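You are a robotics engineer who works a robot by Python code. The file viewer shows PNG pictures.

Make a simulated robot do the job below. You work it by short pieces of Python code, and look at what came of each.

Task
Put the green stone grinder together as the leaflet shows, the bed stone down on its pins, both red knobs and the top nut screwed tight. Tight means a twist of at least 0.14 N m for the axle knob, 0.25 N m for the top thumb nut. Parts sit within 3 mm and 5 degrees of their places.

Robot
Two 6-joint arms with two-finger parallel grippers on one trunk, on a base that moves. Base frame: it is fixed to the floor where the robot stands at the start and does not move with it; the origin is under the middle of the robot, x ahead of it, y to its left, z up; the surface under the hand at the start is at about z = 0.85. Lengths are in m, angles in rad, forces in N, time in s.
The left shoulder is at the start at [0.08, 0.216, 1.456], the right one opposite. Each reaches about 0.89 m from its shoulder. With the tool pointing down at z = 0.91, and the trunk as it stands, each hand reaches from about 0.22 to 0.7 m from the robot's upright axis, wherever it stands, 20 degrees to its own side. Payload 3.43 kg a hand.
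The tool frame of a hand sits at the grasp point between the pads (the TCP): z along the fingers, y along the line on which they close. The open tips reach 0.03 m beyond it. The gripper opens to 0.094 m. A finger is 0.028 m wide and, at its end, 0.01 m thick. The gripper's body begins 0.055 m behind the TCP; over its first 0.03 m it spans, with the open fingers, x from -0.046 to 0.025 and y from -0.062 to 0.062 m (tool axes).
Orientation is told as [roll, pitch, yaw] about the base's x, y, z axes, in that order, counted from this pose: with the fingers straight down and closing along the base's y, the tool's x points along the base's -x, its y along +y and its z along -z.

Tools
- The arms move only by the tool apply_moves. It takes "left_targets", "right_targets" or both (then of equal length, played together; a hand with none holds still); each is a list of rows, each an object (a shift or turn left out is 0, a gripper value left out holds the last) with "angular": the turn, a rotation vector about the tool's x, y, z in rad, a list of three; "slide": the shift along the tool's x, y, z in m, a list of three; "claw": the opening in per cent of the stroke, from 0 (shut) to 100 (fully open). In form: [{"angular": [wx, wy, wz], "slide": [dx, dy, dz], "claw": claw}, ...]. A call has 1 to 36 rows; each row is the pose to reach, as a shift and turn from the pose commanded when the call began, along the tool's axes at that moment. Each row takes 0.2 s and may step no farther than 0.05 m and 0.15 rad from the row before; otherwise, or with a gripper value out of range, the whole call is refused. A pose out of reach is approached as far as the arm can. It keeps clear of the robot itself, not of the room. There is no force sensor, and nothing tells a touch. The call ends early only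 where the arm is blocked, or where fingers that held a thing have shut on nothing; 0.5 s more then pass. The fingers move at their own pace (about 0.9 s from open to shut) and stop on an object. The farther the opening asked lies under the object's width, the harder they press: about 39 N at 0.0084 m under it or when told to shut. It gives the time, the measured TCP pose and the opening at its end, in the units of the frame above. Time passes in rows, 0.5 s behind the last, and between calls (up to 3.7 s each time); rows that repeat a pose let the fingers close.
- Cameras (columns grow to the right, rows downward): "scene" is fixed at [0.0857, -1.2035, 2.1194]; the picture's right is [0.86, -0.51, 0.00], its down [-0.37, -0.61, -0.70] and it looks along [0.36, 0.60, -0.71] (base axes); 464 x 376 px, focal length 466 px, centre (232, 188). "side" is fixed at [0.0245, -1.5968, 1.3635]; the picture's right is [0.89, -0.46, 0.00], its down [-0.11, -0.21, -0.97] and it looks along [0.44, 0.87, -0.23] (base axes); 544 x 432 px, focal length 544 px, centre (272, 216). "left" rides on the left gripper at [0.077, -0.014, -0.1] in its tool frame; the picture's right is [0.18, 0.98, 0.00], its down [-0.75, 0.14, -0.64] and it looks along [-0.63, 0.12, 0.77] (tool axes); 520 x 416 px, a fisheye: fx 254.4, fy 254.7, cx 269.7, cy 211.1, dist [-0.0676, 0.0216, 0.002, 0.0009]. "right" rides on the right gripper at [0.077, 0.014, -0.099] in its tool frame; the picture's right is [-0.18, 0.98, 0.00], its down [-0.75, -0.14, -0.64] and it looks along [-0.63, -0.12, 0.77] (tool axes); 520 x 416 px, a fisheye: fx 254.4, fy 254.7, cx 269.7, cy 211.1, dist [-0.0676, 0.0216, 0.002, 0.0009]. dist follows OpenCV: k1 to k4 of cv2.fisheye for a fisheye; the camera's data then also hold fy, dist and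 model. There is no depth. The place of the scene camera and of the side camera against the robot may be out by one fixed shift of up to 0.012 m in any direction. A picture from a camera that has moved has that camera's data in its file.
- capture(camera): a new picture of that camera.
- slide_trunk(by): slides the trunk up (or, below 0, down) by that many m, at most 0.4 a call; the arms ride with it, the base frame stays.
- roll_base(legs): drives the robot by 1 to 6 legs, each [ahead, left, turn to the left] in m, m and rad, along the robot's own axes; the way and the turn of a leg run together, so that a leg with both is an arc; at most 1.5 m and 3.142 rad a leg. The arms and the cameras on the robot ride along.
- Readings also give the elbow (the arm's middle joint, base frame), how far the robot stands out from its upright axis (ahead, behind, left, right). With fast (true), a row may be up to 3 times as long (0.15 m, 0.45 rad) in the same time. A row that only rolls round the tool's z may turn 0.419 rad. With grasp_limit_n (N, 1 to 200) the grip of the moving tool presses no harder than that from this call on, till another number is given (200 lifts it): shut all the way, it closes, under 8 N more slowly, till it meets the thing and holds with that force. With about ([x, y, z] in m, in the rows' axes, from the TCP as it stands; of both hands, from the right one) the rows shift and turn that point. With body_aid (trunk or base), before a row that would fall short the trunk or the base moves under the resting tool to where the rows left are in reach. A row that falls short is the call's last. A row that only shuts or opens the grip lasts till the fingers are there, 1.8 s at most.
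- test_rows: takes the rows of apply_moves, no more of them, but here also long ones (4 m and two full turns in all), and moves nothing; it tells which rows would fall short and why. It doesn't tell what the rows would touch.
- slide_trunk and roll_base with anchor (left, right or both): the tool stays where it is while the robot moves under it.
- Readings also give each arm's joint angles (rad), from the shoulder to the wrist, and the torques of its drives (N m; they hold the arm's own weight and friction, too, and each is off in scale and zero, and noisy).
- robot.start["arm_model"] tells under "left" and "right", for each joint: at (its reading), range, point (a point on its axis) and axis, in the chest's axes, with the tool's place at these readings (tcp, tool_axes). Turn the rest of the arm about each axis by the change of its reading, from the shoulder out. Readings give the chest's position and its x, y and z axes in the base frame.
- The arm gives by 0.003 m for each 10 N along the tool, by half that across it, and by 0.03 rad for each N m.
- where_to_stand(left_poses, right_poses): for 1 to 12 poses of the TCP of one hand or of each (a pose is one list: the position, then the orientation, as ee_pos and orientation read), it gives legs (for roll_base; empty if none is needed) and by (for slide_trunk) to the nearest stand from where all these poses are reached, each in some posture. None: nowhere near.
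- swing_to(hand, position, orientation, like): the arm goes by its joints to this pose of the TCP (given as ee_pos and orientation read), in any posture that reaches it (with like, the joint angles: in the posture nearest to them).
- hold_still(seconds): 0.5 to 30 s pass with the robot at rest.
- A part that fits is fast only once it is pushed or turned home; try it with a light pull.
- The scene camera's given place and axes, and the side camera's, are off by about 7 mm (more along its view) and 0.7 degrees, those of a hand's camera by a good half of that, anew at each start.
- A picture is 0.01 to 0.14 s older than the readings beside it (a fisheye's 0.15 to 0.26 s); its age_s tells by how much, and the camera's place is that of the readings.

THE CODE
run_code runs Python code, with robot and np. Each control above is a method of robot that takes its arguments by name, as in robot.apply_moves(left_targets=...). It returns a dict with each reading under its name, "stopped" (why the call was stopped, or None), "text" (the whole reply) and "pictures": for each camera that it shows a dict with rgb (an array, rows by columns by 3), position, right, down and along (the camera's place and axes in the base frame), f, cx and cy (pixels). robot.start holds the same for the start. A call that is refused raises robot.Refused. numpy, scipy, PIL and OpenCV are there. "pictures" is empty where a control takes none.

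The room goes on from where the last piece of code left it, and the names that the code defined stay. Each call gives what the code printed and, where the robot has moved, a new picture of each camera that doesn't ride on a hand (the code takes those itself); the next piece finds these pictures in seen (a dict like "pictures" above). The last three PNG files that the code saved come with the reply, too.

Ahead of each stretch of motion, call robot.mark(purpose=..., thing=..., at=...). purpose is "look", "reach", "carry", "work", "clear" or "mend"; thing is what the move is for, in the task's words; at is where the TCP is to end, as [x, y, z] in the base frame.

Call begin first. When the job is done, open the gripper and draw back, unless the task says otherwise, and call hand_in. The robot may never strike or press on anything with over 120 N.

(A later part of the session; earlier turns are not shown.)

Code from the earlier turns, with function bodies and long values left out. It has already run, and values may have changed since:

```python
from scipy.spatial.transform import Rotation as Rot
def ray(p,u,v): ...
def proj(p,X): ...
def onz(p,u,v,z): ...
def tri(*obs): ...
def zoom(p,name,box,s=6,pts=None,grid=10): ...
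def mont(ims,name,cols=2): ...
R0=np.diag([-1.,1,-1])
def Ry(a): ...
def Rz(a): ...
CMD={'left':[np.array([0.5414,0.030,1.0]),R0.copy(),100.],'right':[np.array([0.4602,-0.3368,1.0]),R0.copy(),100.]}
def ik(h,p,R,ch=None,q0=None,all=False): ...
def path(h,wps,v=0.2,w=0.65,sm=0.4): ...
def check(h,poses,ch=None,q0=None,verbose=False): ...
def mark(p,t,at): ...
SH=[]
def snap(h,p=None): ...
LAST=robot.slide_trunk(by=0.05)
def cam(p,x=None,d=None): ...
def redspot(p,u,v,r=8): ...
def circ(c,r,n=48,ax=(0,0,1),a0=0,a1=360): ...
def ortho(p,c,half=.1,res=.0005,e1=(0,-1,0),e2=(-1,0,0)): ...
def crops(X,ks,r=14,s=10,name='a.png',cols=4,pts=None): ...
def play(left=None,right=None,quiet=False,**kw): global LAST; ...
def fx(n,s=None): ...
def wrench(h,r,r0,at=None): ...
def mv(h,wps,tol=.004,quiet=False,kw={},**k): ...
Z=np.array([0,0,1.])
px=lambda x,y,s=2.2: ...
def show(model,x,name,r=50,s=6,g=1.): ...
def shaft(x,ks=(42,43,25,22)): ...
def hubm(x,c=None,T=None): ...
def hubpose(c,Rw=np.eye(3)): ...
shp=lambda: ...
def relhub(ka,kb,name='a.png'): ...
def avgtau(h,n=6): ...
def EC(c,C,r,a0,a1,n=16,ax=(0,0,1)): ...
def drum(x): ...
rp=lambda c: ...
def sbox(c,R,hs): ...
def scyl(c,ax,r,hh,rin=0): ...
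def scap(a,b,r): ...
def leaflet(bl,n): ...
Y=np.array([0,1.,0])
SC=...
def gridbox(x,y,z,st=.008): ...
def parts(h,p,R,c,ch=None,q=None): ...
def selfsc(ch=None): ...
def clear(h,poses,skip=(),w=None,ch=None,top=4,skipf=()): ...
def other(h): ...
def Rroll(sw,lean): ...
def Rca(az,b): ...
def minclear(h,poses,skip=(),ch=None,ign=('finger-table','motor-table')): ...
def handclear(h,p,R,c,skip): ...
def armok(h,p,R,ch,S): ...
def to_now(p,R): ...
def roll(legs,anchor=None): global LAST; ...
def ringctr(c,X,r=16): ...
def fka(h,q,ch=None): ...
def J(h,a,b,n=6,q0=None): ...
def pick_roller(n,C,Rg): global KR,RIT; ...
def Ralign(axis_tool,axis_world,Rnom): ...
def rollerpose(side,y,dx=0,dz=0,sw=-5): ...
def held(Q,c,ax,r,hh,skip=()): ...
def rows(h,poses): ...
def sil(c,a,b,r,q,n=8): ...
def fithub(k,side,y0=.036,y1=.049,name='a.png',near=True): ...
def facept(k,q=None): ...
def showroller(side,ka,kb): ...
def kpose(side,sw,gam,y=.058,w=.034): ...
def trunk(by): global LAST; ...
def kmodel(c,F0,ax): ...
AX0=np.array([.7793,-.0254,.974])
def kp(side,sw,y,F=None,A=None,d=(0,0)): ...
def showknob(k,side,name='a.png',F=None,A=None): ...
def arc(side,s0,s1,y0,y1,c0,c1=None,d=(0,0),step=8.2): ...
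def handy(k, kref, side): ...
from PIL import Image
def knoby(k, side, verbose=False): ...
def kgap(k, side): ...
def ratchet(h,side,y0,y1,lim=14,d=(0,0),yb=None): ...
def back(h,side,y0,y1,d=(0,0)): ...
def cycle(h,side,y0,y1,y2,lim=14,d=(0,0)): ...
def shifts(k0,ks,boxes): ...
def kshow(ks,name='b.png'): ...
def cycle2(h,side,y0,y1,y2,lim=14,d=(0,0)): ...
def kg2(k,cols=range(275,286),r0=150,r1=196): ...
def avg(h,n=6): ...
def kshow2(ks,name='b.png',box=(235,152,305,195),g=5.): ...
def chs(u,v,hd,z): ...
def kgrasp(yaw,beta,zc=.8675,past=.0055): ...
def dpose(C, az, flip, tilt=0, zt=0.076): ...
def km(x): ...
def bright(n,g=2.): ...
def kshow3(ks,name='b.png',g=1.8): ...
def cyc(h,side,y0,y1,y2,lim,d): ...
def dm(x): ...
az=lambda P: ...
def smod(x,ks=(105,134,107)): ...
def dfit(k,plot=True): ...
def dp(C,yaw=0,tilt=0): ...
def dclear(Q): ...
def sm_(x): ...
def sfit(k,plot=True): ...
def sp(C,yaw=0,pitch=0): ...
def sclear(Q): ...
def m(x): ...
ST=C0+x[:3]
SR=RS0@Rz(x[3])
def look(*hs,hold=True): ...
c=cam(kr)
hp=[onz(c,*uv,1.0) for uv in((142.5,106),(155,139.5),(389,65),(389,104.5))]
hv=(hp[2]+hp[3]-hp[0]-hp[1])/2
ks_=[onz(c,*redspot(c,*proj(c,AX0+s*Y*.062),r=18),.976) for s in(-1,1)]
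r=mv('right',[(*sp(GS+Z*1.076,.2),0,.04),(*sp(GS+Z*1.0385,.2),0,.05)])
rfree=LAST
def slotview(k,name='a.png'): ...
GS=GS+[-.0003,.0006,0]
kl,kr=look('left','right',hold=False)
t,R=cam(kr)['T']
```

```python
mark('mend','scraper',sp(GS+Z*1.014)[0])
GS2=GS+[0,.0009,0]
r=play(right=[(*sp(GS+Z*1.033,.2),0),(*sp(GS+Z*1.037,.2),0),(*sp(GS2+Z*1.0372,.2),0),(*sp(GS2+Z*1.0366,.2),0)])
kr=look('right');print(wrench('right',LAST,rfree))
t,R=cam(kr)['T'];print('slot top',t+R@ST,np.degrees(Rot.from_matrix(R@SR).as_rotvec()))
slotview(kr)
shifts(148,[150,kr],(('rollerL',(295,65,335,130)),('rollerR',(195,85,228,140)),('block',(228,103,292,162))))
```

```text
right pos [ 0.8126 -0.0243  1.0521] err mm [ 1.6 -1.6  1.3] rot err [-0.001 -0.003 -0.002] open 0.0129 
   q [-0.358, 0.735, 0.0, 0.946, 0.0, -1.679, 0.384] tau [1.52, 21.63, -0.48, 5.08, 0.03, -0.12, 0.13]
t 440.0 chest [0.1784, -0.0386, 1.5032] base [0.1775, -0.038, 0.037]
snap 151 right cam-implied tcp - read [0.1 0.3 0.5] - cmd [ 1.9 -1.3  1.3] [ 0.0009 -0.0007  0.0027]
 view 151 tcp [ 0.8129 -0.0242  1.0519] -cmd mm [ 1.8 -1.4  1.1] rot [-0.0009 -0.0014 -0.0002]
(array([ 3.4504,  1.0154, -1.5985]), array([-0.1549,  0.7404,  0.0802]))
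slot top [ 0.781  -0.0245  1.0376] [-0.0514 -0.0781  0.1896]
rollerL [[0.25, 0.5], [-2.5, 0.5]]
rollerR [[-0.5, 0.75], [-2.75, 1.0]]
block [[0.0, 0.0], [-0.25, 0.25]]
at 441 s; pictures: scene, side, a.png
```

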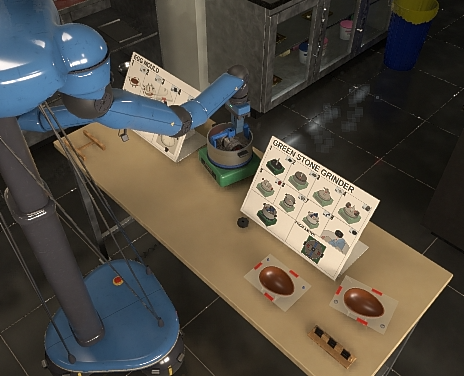

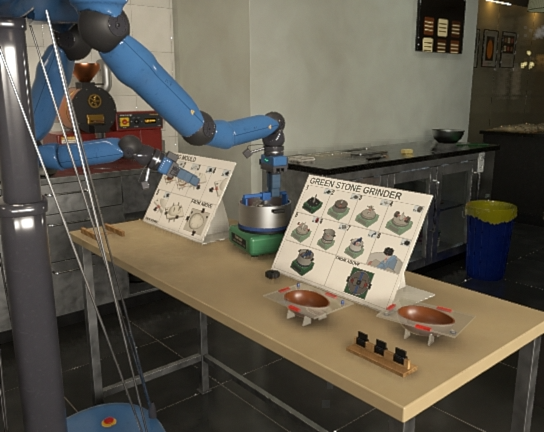

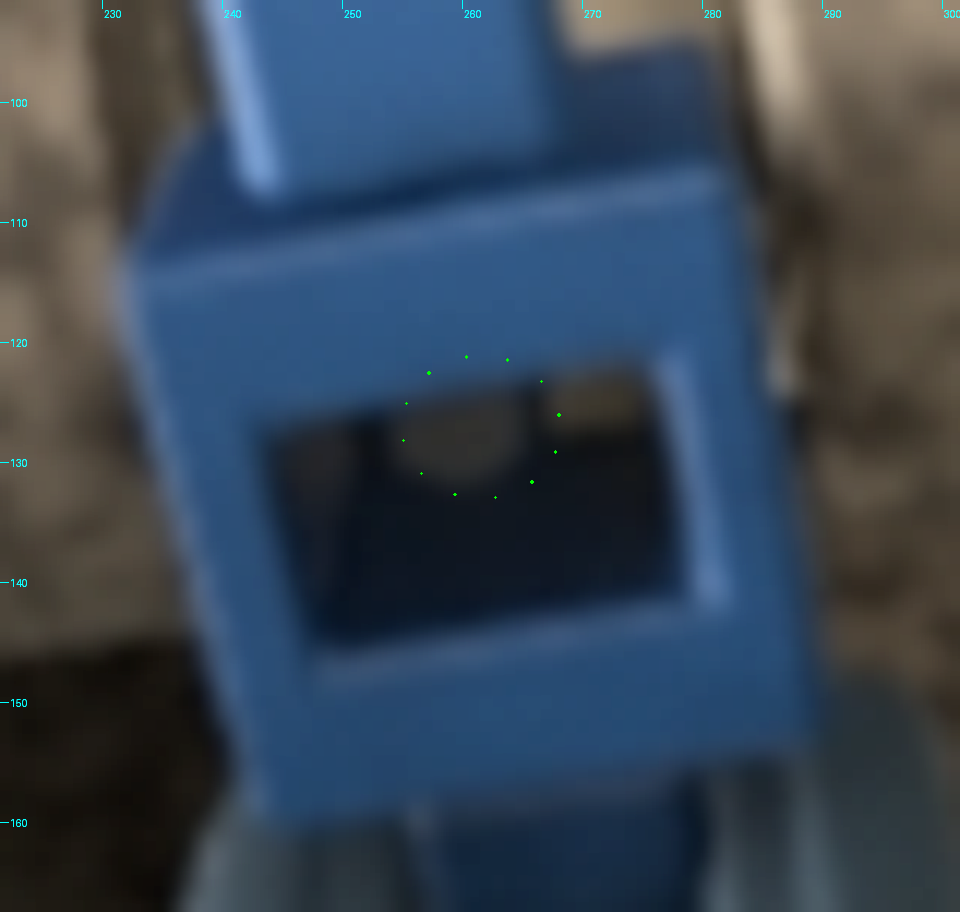

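```python
r=play(right=[(*sp(GS2+[-.0002,dy,z],.2),0) for dy,z in((-.0006,1.0366),(-.0009,1.036),(-.0011,1.035),(-.0013,1.034),(-.0015,1.033))])
kr=look('right');print(wrench('right',LAST,rfree))
t,R=cam(kr)['T'];print('slot top',t+R@ST,np.degrees(Rot.from_matrix(R@SR).as_rotvec()))
slotview(kr)
shifts(148,[150,151,kr],(('rollerL',(295,65,335,130)),('rollerR',(195,85,228,140)),('block',(228,103,292,162))))
```

```text
right pos [ 0.8111 -0.0249  1.0504] err mm [ 0.3 -0.7  3.2] rot err [-0.     0.001  0.001] open 0.0129 
   q [-0.354, 0.737, 0.0, 0.937, 0.003, -1.676, 0.382] tau [1.66, 17.37, -0.95, 2.54, -0.04, -0.15, 0.1]
t 441.6 chest [0.1779, -0.0382, 1.5034] base [0.1775, -0.0381, 0.037]
snap 152 right cam-implied tcp - read [0.4 0.  0.8] - cmd [ 0.6 -0.8  3.9] [ 0.0011  0.0005 -0.0028]
 view 152 tcp [ 0.8113 -0.025   1.0507] -cmd mm [ 0.5 -0.8  3.5] rot [0.0002 0.0012 0.0001]
(array([3.03  , 2.1315, 5.2387]), array([-0.1685,  0.5664,  0.0116]))
slot top [ 0.7794 -0.0254  1.0365] [0.011  0.0713 0.2049]
rollerL [[0.25, 0.5], [-2.5, 0.5], [-1.5, 0.75]]
rollerR [[-0.5, 0.75], [-2.75, 1.0], [-2.0, 1.5]]
block [[0.0, 0.0], [-0.25, 0.25], [-0.25, 0.25]]
at 442 s; pictures: scene, side, a.png
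```

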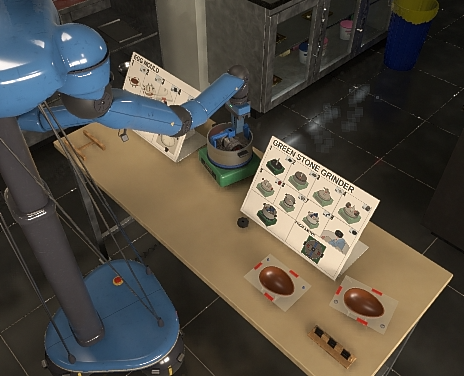

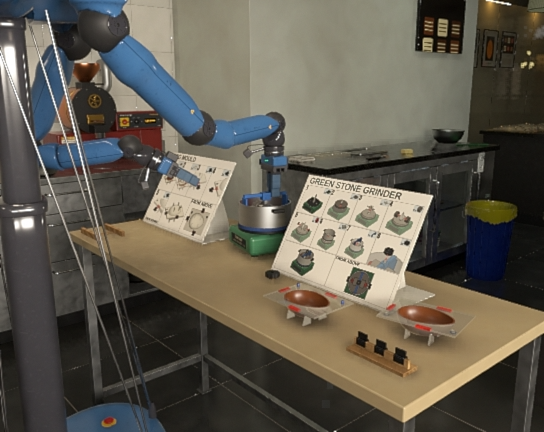

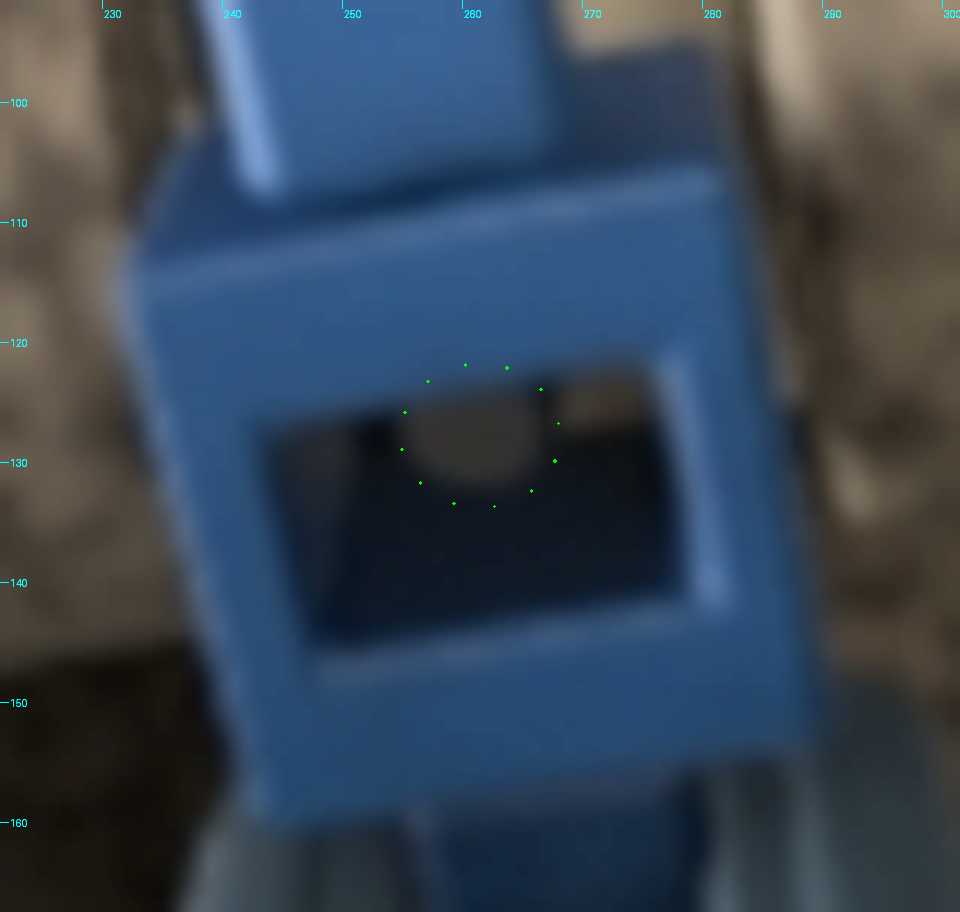

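```python
Gc=np.array([.7793,-.0254,0])
pts=np.vstack([circ(Gc+Z*1.028,.003,8),[Gc+[a*.005,b*.008,1.013] for a in(-1,1) for b in(-1,1)]])
crops(Gc+Z*1.015,[76,112,104,131,97,78],r=34,s=7,name='a.png',cols=3,pts=pts);bright('a.png',1.3)
```

```text
at 442 s; pictures: a.png
```

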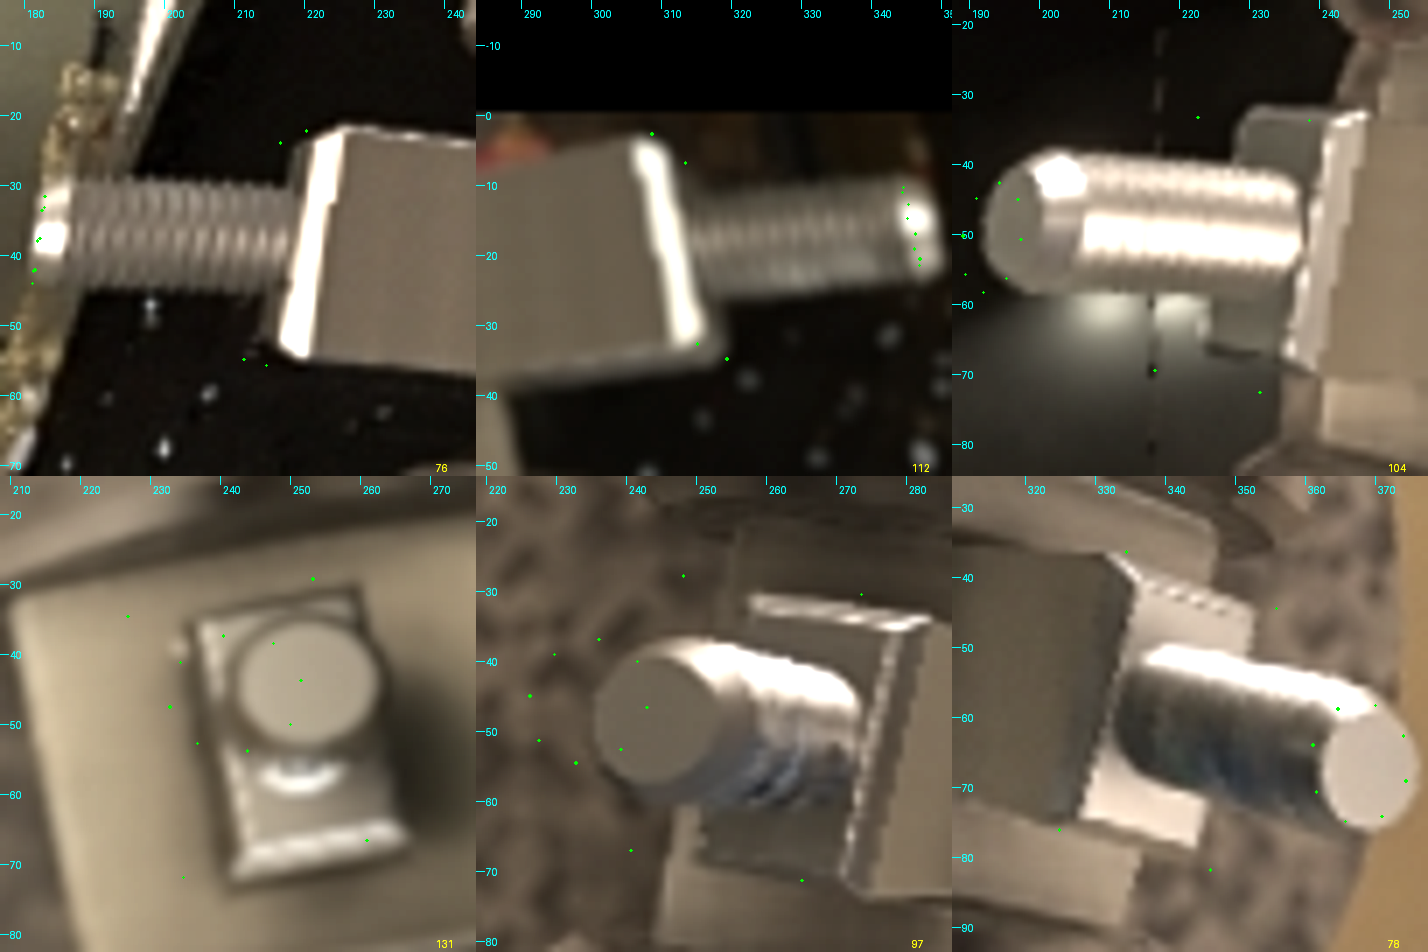

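```python
GS3=GS2+[-.0002,-.0015,0]
r=play(right=[(*sp(GS3+[dx,0,z],.2),0) for dx,z in((-.0005,1.0345),(-.001,1.035),(-.0014,1.0345),(-.0017,1.0335),(-.0019,1.0325))])
kr=look('right');print(wrench('right',LAST,rfree))
t,R=cam(kr)['T'];print('slot top',t+R@ST,np.degrees(Rot.from_matrix(R@SR).as_rotvec()))
slotview(kr)
shifts(148,[152,kr],(('rollerL',(295,65,335,130)),('rollerR',(195,85,228,140)),('block',(228,103,292,162))))
```

```text
right pos [ 0.81   -0.0253  1.0481] err mm [ 1.1 -1.1  1.4] rot err [-0.    -0.004 -0.001] open 0.0129 
   q [-0.356, 0.721, 0.0, 0.956, 0.0, -1.676, 0.384] tau [0.96, 18.76, -0.73, 3.94, 0.2, -0.68, 0.08]
t 443.4 chest [0.1788, -0.0368, 1.5041] base [0.1775, -0.0381, 0.037]
snap 153 right cam-implied tcp - read [-0.1  0.1  0.3] - cmd [ 0.9 -1.   1.6] [ 0.0006 -0.0019  0.0009]
 view 153 tcp [ 0.8099 -0.0253  1.0482] -cmd mm [ 0.9 -1.   1.5] rot [ 0.     -0.0049 -0.0001]
(array([4.3266, 1.1295, 1.019 ]), array([-0.0916,  0.2311,  0.0102]))
slot top [ 0.7781 -0.0256  1.0338] [ 0.0003 -0.2834  0.1951]
rollerL [[-1.5, 0.75], [1.0, 4.0]]
rollerR [[-2.0, 1.5], [-1.5, 4.75]]
block [[-0.25, 0.25], [0.0, 0.25]]
at 444 s; pictures: scene, side, a.png
```

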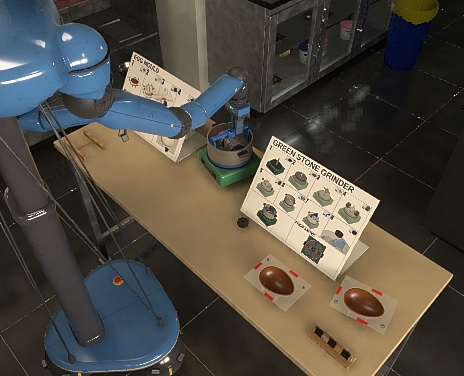

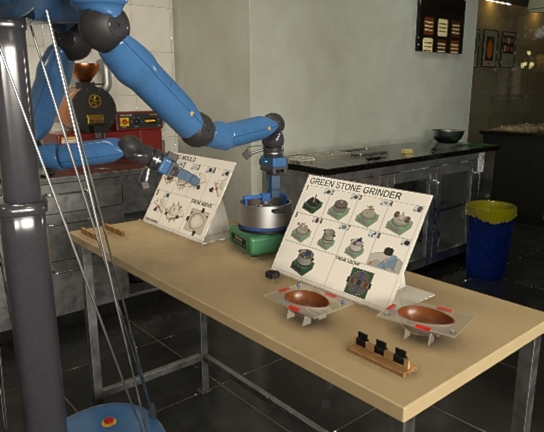

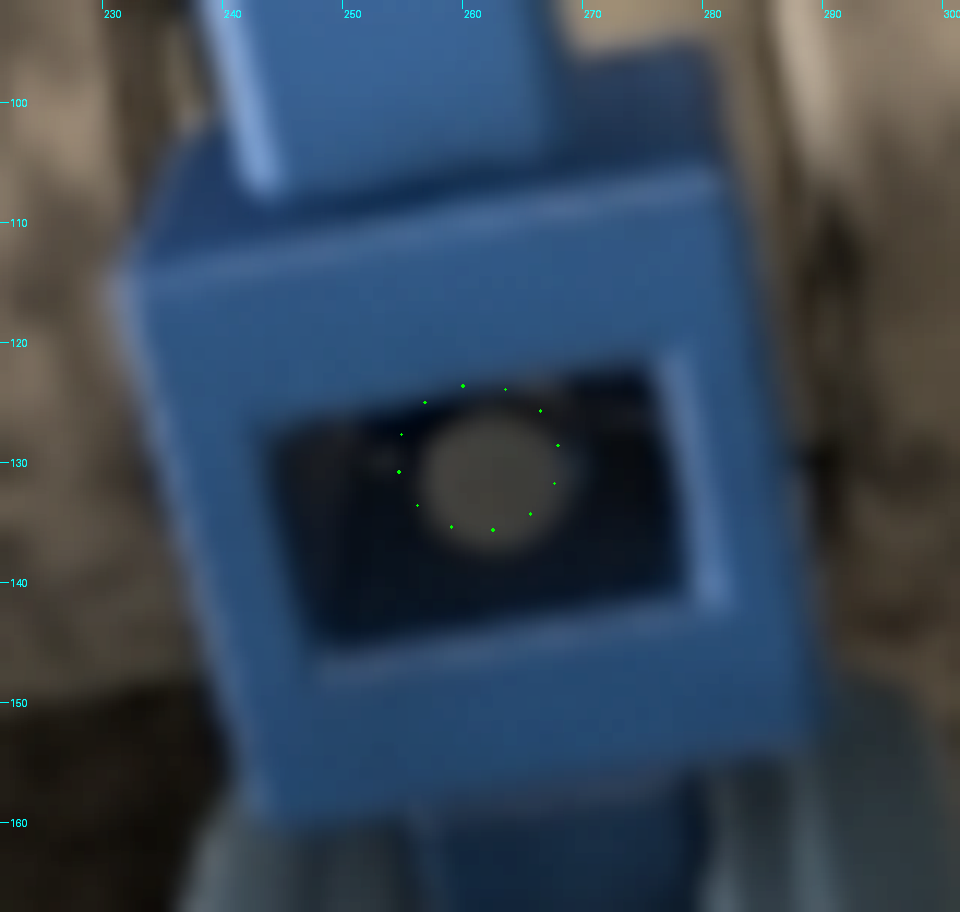

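```python
GS4=GS3+[-.0013,-.0002,0];mark('carry','scraper',sp(GS4+Z*1.014)[0])
r=mv('right',[(*sp(GS4+Z*1.022,.2),0,.025)],tol=.006);print(wrench('right',r,rfree))
r=mv('right',[(*sp(GS4+Z*1.0085,.2),0,.025)],tol=.011)
kl,kr=look('left','right');print(wrench('right',LAST,rfree))
t,R=cam(kr)['T'];print('slot top',t+R@ST,np.degrees(Rot.from_matrix(R@SR).as_rotvec()))
zoom(cam(kr),'a.png',(130,0,410,260),4,grid=20);zoom(cam(kl),'b.png',(150,70,290,170),7,grid=20)
```

```text
right pos [ 0.809  -0.0257  1.036 ] err mm [-0.5 -1.3 -0.2] rot err [-0.    -0.001  0.   ] open 0.0129 
   q [-0.356, 0.726, 0.0, 0.915, 0.002, -1.639, 0.382] tau [1.67, 20.02, -0.45, 4.83, 0.02, -0.71, 0.02]
t 444.9 chest [0.1786, -0.0367, 1.5041] base [0.1774, -0.0381, 0.037]
(array([ 4.7095,  3.0216, -1.0356]), array([-0.3454,  0.4079, -0.1291]))
right pos [ 0.8088 -0.0258  1.0309] err mm [-0.7 -1.4  8.2] rot err [-0.     0.001  0.   ] open 0.0129 
   q [-0.354, 0.74, 0.0, 0.866, 0.003, -1.609, 0.38] tau [1.79, 12.34, -1.01, 0.83, 0.0, -0.04, 0.17]
t 446.0 chest [0.176, -0.0387, 1.5042] base [0.1774, -0.0381, 0.037]
snap 154 left cam-implied tcp - read [-0.9  1.4  0.9] - cmd [-2.2 -0.   1.5] [-0.0005 -0.0027 -0.0017]
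 view 154 tcp [0.5583 0.0843 1.0861] -cmd mm [-1.7 -0.7  1.1] rot [-0.0005 -0.0001  0.0038]
snap 155 right cam-implied tcp - read [1.8 0.2 0.7] - cmd [ 1.  -1.2  8.8] [ 0.0012  0.0007 -0.0011]
 view 155 tcp [ 0.8097 -0.0257  1.0311] -cmd mm [ 0.1 -1.3  8.4] rot [-0.0007  0.0024 -0.0001]
(array([ 6.5621,  2.6404, 12.1159]), array([-0.4688,  1.4246, -0.0863]))
slot top [ 0.7778 -0.0261  1.017 ] [-0.0425  0.1355  0.1958]
at 447 s; pictures: scene, side, a.png, b.png
```

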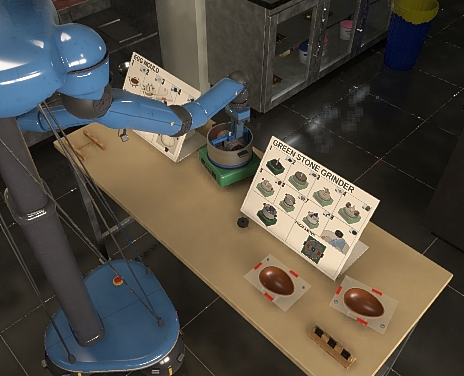

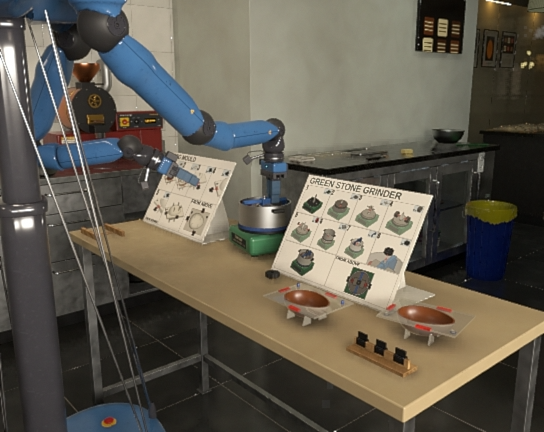

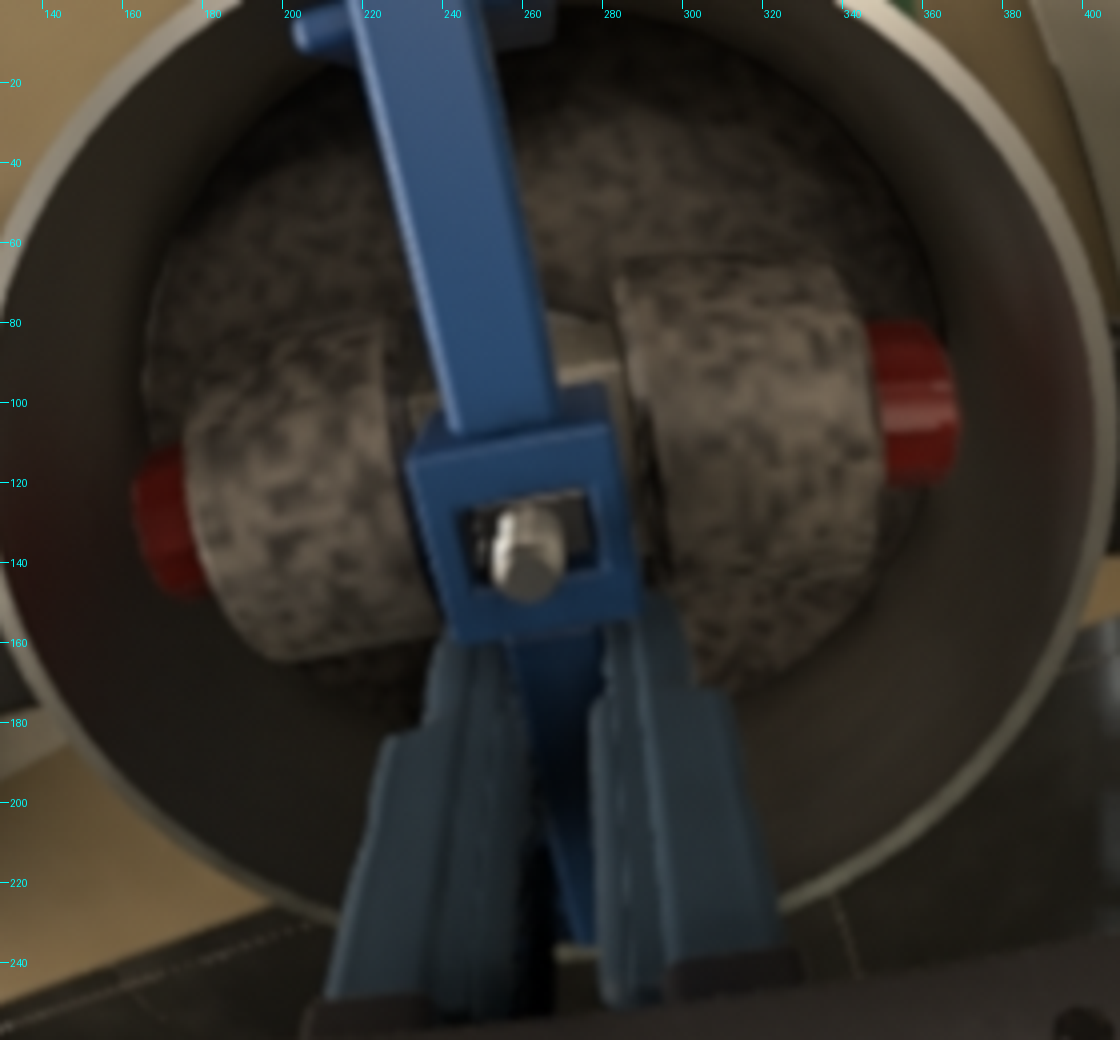

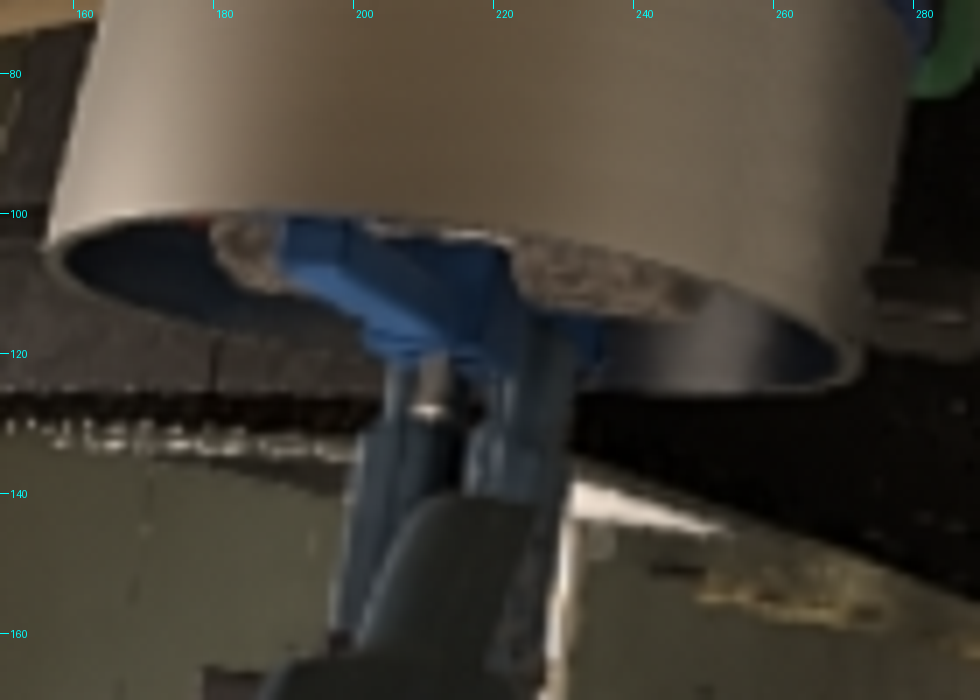

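```python
NT=np.array([.6663,-.306,.866])
crops(NT,[134,136,140,132,105,107],r=30,s=8,name='a.png',cols=3,pts=np.vstack([circ(NT,.02,16),circ(NT-Z*.016,.02,16),[NT]]));bright('a.png',1.8)
mont([Image.fromarray(ortho(cam(k),NT,.03,.00012)) for k in(134,136,140,132,105)],'b.png',3);bright('b.png',1.8)
```

```text
at 447 s; pictures: a.png, b.png
```

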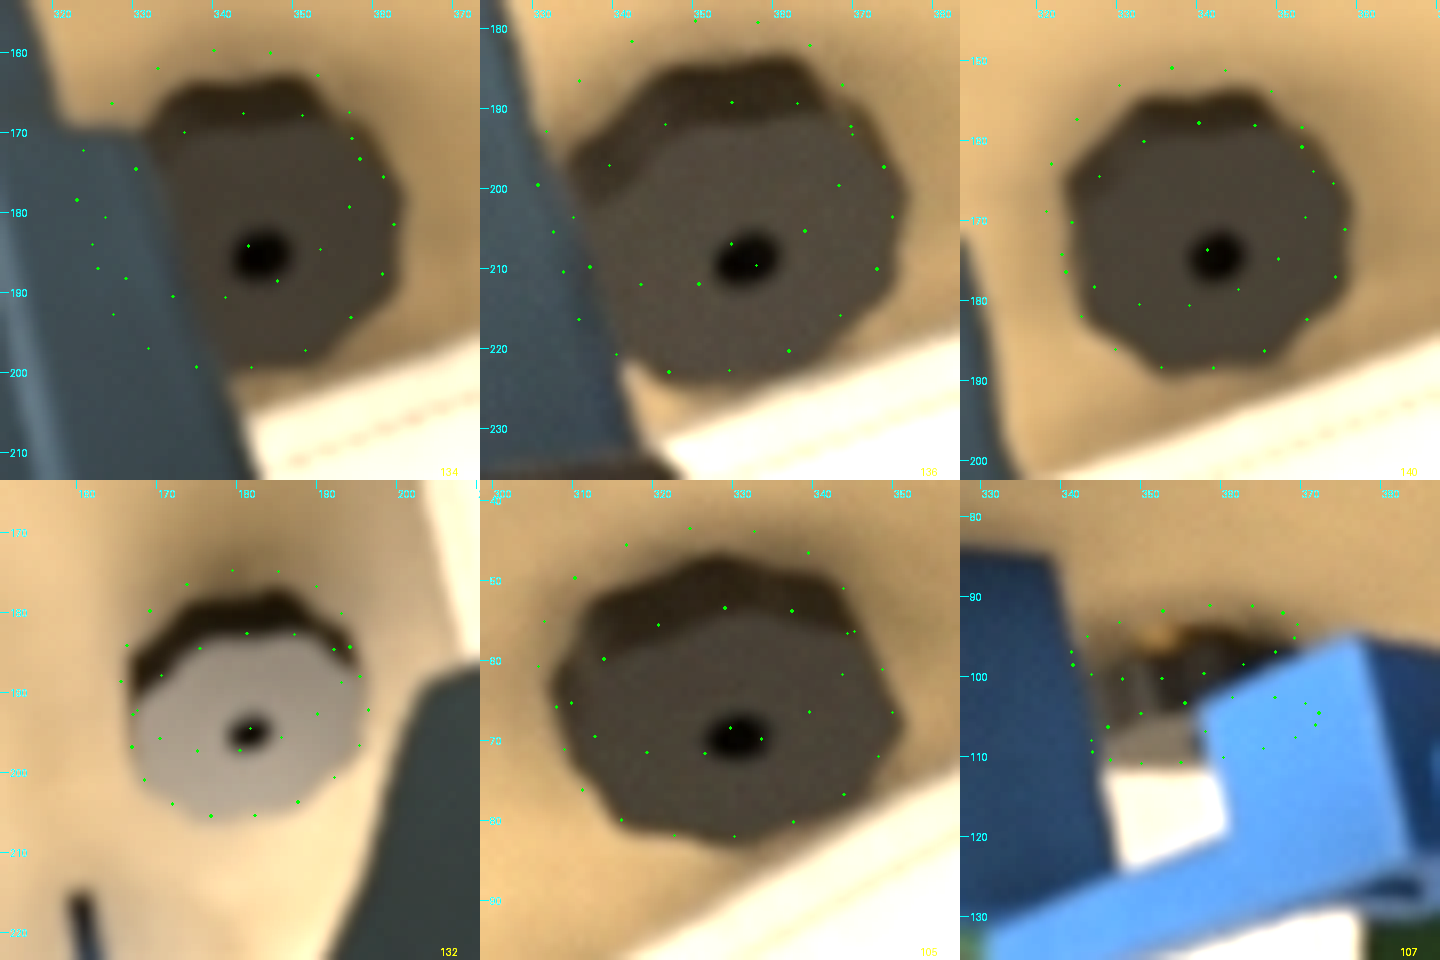

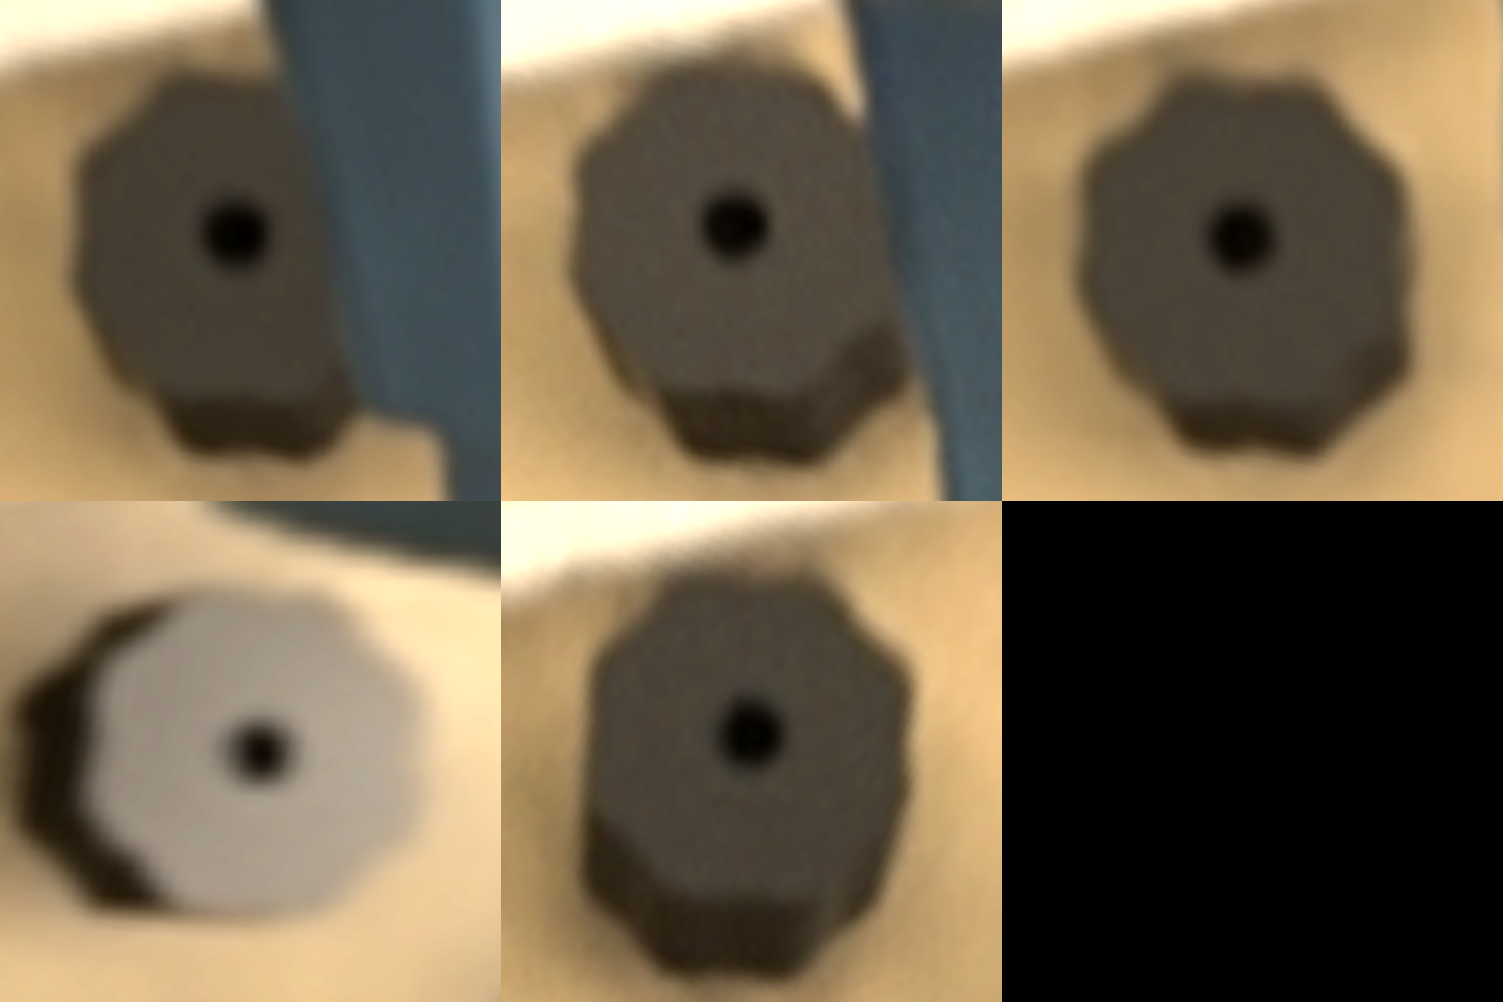

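```python
NT,e=tri((cam(134),346.2,185.5),(cam(136),356.8,208.7),(cam(140),322.5,174.7),(cam(132),181.6,195),(cam(105),330.5,69.5));print(NT,e)
for k,uv in((134,(345,163.5)),(136,(355,184)),(140,(320.5,154.3)),(105,(335.5,48.7))):
    o,d_=ray(cam(k),*uv);print(k,o+d_*(NT[0]-.0187-o[0])/d_[0])
S={n:robot.capture(camera=n)['pictures'][n] for n in('scene','side')}
for n in S: S[n]['rgb']=avg(n).astype(np.uint8)
crops(NT-Z*.008,[fx('side',S),107],r=18,s=16,name='a.png',cols=2,pts=np.array([NT,[NT[0],NT[1],.85]]));bright('a.png',1.8)
SC['scr']=sbox([.7785,-.0255,1.009],np.eye(3),(.076,.007,.005));SC['scrb']=sbox([.7785,-.0255,1.005],np.eye(3),(.0135,.013,.012))
def npose(C,yaw,pitch=0,N=None):
    R=Ry(-pitch)@Rz(yaw)@R0;return np.array(C)-R@(NB if N is None else N),R
p1,Rs1=sp(GS4+[.0005,0,1.0165],.2);CM=list(CMD['right']);CMD['right']=[p1,Rs1,24]
pn=np.array([NT[0],NT[1],.8835]);Rn=Rz(-2.5)@R0
W=[(p1+Z*.042,Rs1,26,.1),([.775,-.095,1.075],Ry(-4)@R0,45),([.67,-.21,1.03],Ry(-6)@R0,62),(pn+[-.006,.005,.075],Rn,62),(pn+Z*.035,Rn,62,.1)]
Q=path('right',W);CMD['right']=CM;other('right');print(len(Q),check('right',Q),clear('right',Q,top=9));print(clear('right',[(pn,Rn,60)],top=6))
for yaw in(180,135,90,0,-90,-135): 
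    p_,R_=np.array([.7785,-.0255,1.05]),Rz(yaw)@R0;print(yaw,ik('right',p_,R_,q0=[0,.6,0,1,0,-1.7,np.radians(22-yaw)]),clear('right',[(p_,R_,55)],top=4))
```

```text
[ 0.6671 -0.3101  0.8653] [0.0059, 0.0059, 0.0169, 0.0021, 0.0042]
134 [ 0.6484 -0.3022  0.8551]
136 [ 0.6484 -0.3031  0.8556]
140 [ 0.6484 -0.3247  0.8481]
105 [ 0.6484 -0.2912  0.8624]
16 (np.float64(0.131), np.float64(0.18), array([ 0.1821,  0.144 ,  0.    ,  1.4549, -0.0001, -1.6003, -0.1015])) finger-scr 3@0, finger-scrb 4@0, finger-rollerL 7@0, finger-rollerR 7@0, finger-hub 13@0, finger-shaft 13@0, finger-stud 14@3, finger-nut 22@15, finger-drum 22@6
finger-nut 3@0, finger-table 4@0, finger-gl 16@0, finger-glfoot 16@0, motor-gl 32@0, finger-glrib0 35@0
180 (array([-0.3766,  0.6277,  0.    ,  1.1267,  0.0006, -1.7555, -2.728 ]), np.float64(0.25158692727264964)) finger-scrb 13@0, finger-rollerL 17@0, finger-rollerR 17@0, finger-shaft 19@0
135 (array([-0.3766,  0.6277,  0.    ,  1.1267,  0.0006, -1.7555, -1.9426]), np.float64(0.2515869272726492)) finger-scr 6@0, finger-scrb 8@0, finger-rollerR 18@0, finger-rollerL 18@0
90 (array([-0.3766,  0.6277,  0.    ,  1.1267,  0.0006, -1.7555, -1.1572]), np.float64(0.2515869272726492)) finger-scr 6@0, finger-scrb 13@0, finger-shaft 22@0, finger-stud 23@0
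0 (array([-0.3766,  0.6277,  0.    ,  1.1267,  0.0006, -1.7555,  0.4136]), np.float64(0.2515869272726494)) finger-scrb 13@0, finger-rollerL 17@0, finger-rollerR 17@0, finger-shaft 19@0
-90 (array([-0.3766,  0.6277,  0.    ,  1.1267,  0.0006, -1.7555,  1.9844]), np.float64(0.25158692727264875)) finger-scr 6@0, finger-scrb 13@0, finger-shaft 22@0, finger-stud 23@0
-135 (array([-0.3766,  0.6277,  0.    ,  1.1267,  0.0006, -1.7555,  2.7698]), np.float64(0.23219889332062182)) finger-scr 6@0, finger-scrb 8@0, finger-rollerR 18@0, finger-rollerL 18@0
at 447 s; pictures: a.png
```

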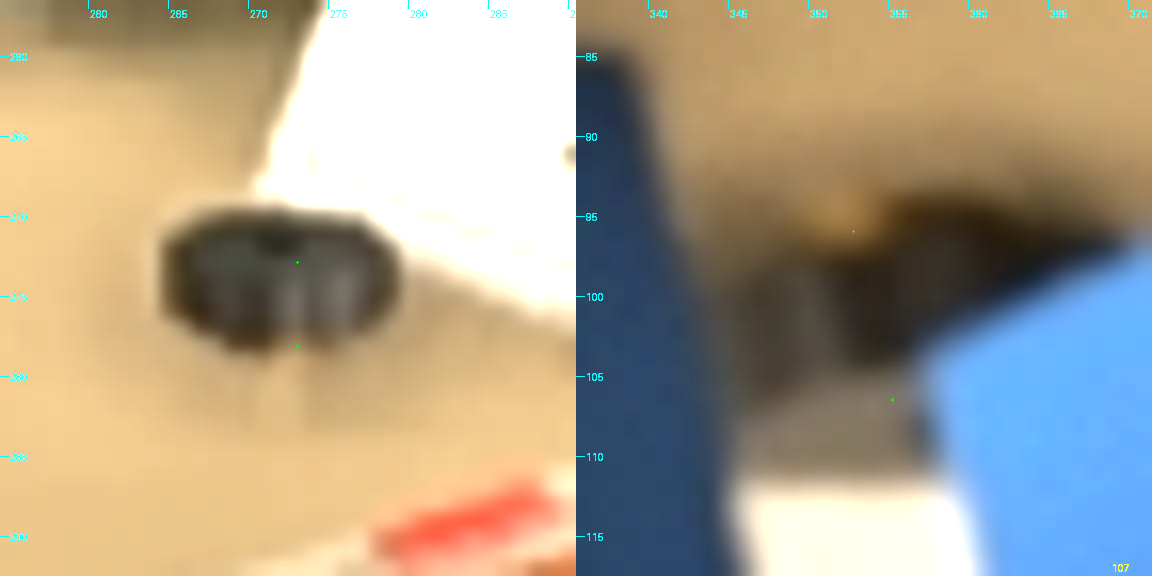

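```python
print(proj(cam(140),[.668,-.3045,.867]))
def darkspot(k,X,r=5):
    c=cam(k);u,v=np.round(proj(c,X)).astype(int);w=c['rgb'][v-r:v+r+1,u-r:u+r+1].astype(float).sum(-1);m=np.clip(np.percentile(w,80)*.8-w,0,None);yy,xx=np.mgrid[v-r:v+r+1,u-r:u+r+1];return c,(m*xx).sum()/m.sum(),(m*yy).sum()/m.sum()
NT,e=tri(*[darkspot(k,[.668,-.3045,.867]) for k in(134,136,140,132,105)]);print(NT,e)
# leaflet plane
a0=np.array([.692,-.244,.853]);up=np.array([.835,-.209,1.11])-a0;Lh=np.linalg.norm(up);up/=Lh;rt=Rz(13.9)@[0,-1,0];n_=np.cross(rt,up)
o,d_=ray(cam(107),166,210);P8=o+d_*((a0-o)@n_)/(d_@n_);print(P8)
best=[]
for k in range(len(SH)):
    c=cam(k);q=proj(c,P8)
    if 20<q[0]<500 and 10<q[1]<(225 if 100<q[0]<440 else 400) and (P8-c['position'])@c['along']>0:
        J_=np.array([proj(c,P8+.01*rt)-q,proj(c,P8+.01*up)-q]);best.append((np.linalg.svd(J_)[1].min(),k))
best=sorted(best)[::-1][:8];print(best)
mont([Image.fromarray(ortho(cam(k),P8,.075,.0004,rt,-up)) for _,k in best],'a.png',4)
```

```text
[343.0339 175.3406]
[ 0.666  -0.3051  0.8687] [0.0002, 0.0005, 0.0001, 0.0004, 0.0006]
[ 0.8419 -0.5799  0.9662]
[(np.float64(7.469385936020232), 39), (np.float64(7.463150122179377), 40), (np.float64(7.1451640381909405), 38), (np.float64(7.048787255885871), 37), (np.float64(4.533485616126011), 107), (np.float64(4.117497981054251), 15), (np.float64(4.113424331178805), 23), (np.float64(4.112242887684345), 19)]
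at 447 s; pictures: a.png
```

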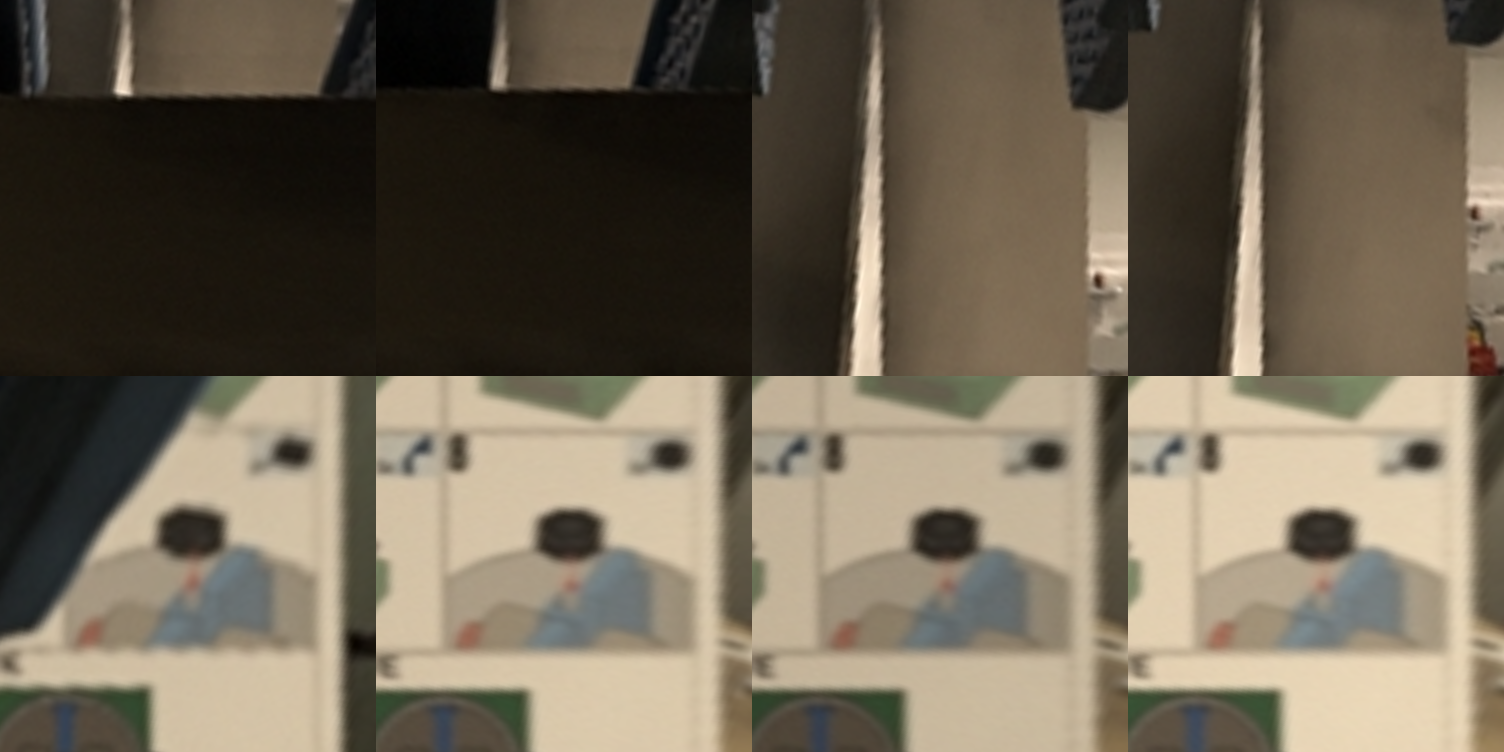

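```python
pn=np.array([NT[0],NT[1],.885])
W=[(p1+Z*.042,Rs1,26,.1),([.775,-.095,1.075],Ry(-4)@R0,45),([.67,-.21,1.03],Ry(-6)@R0,60),(pn+[-.006,.005,.075],Rn,60),(pn+Z*.032,Rn,60,.1)]
mark('clear','scraper',p1+Z*.042);play(right=[(*sp(GS4+[.0003,0,1.013],.2),0),(p1,Rs1,0),(p1,Rs1,24)],quiet=True)
kq=snap('right')['id']
mark('reach','top thumb nut',pn);r=mv('right',W)
kl,kr=look('left','right')
P=onz(*darkspot(kr,NT,8),NT[2]);print(P,tri(darkspot(kr,NT,8),*[darkspot(k,NT) for k in(134,136,140,132,105)]))
mont([zoom(cam(kr),None,(190,60,350,220),4,grid=20,pts=np.array([NT])),Image.fromarray(ortho(cam(kr),P,.032,.0001))],'a.png');bright('a.png',1.5)
mont([zoom(cam(k),None,(150,70,290,170),6,grid=20) for k in(154,kl)],'b.png');bright('b.png',1.4)
```

```text
snap 156 right cam-implied tcp - read [1.7 0.2 0.7] - cmd [ 0.7 -1.1  0.5] [ 0.0005  0.001  -0.0009]
right pos [ 0.6661 -0.3063  0.9174] err mm [ 0.1 -1.2  0.4] rot err [ 0.001 -0.002 -0.006] open 0.0542 
   q [0.175, 0.129, 0.0, 1.477, 0.002, -1.606, -0.089] tau [0.97, 10.72, -0.56, 4.57, 0.05, -0.13, 0.09]
t 451.4 chest [0.1778, -0.0385, 1.5027] base [0.1774, -0.0381, 0.037]
snap 157 left cam-implied tcp - read [ 0.  -0.8  0.7] - cmd [-0.1 -1.1  1.5] [ 0.0011 -0.0039 -0.001 ]
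 view 157 tcp [0.5599 0.0843 1.0862] -cmd mm [-0.1 -0.7  1.2] rot [-0.      0.0004  0.0033]
snap 158 right cam-implied tcp - read [ 1.   1.  -0.1] - cmd [-0.2  0.1  0.4] [ 0.0018 -0.0003  0.002 ]
 view 158 tcp [ 0.6654 -0.3055  0.9175] -cmd mm [-0.7 -0.4  0.5] rot [ 0.0018 -0.0022 -0.0053]
[ 0.6667 -0.3048  0.8687] (array([ 0.6662, -0.305 ,  0.8686]), [0.0005, 0.0001, 0.0005, 0.0002, 0.0005, 0.0007])
at 452 s; pictures: scene, side, a.png, b.png
```

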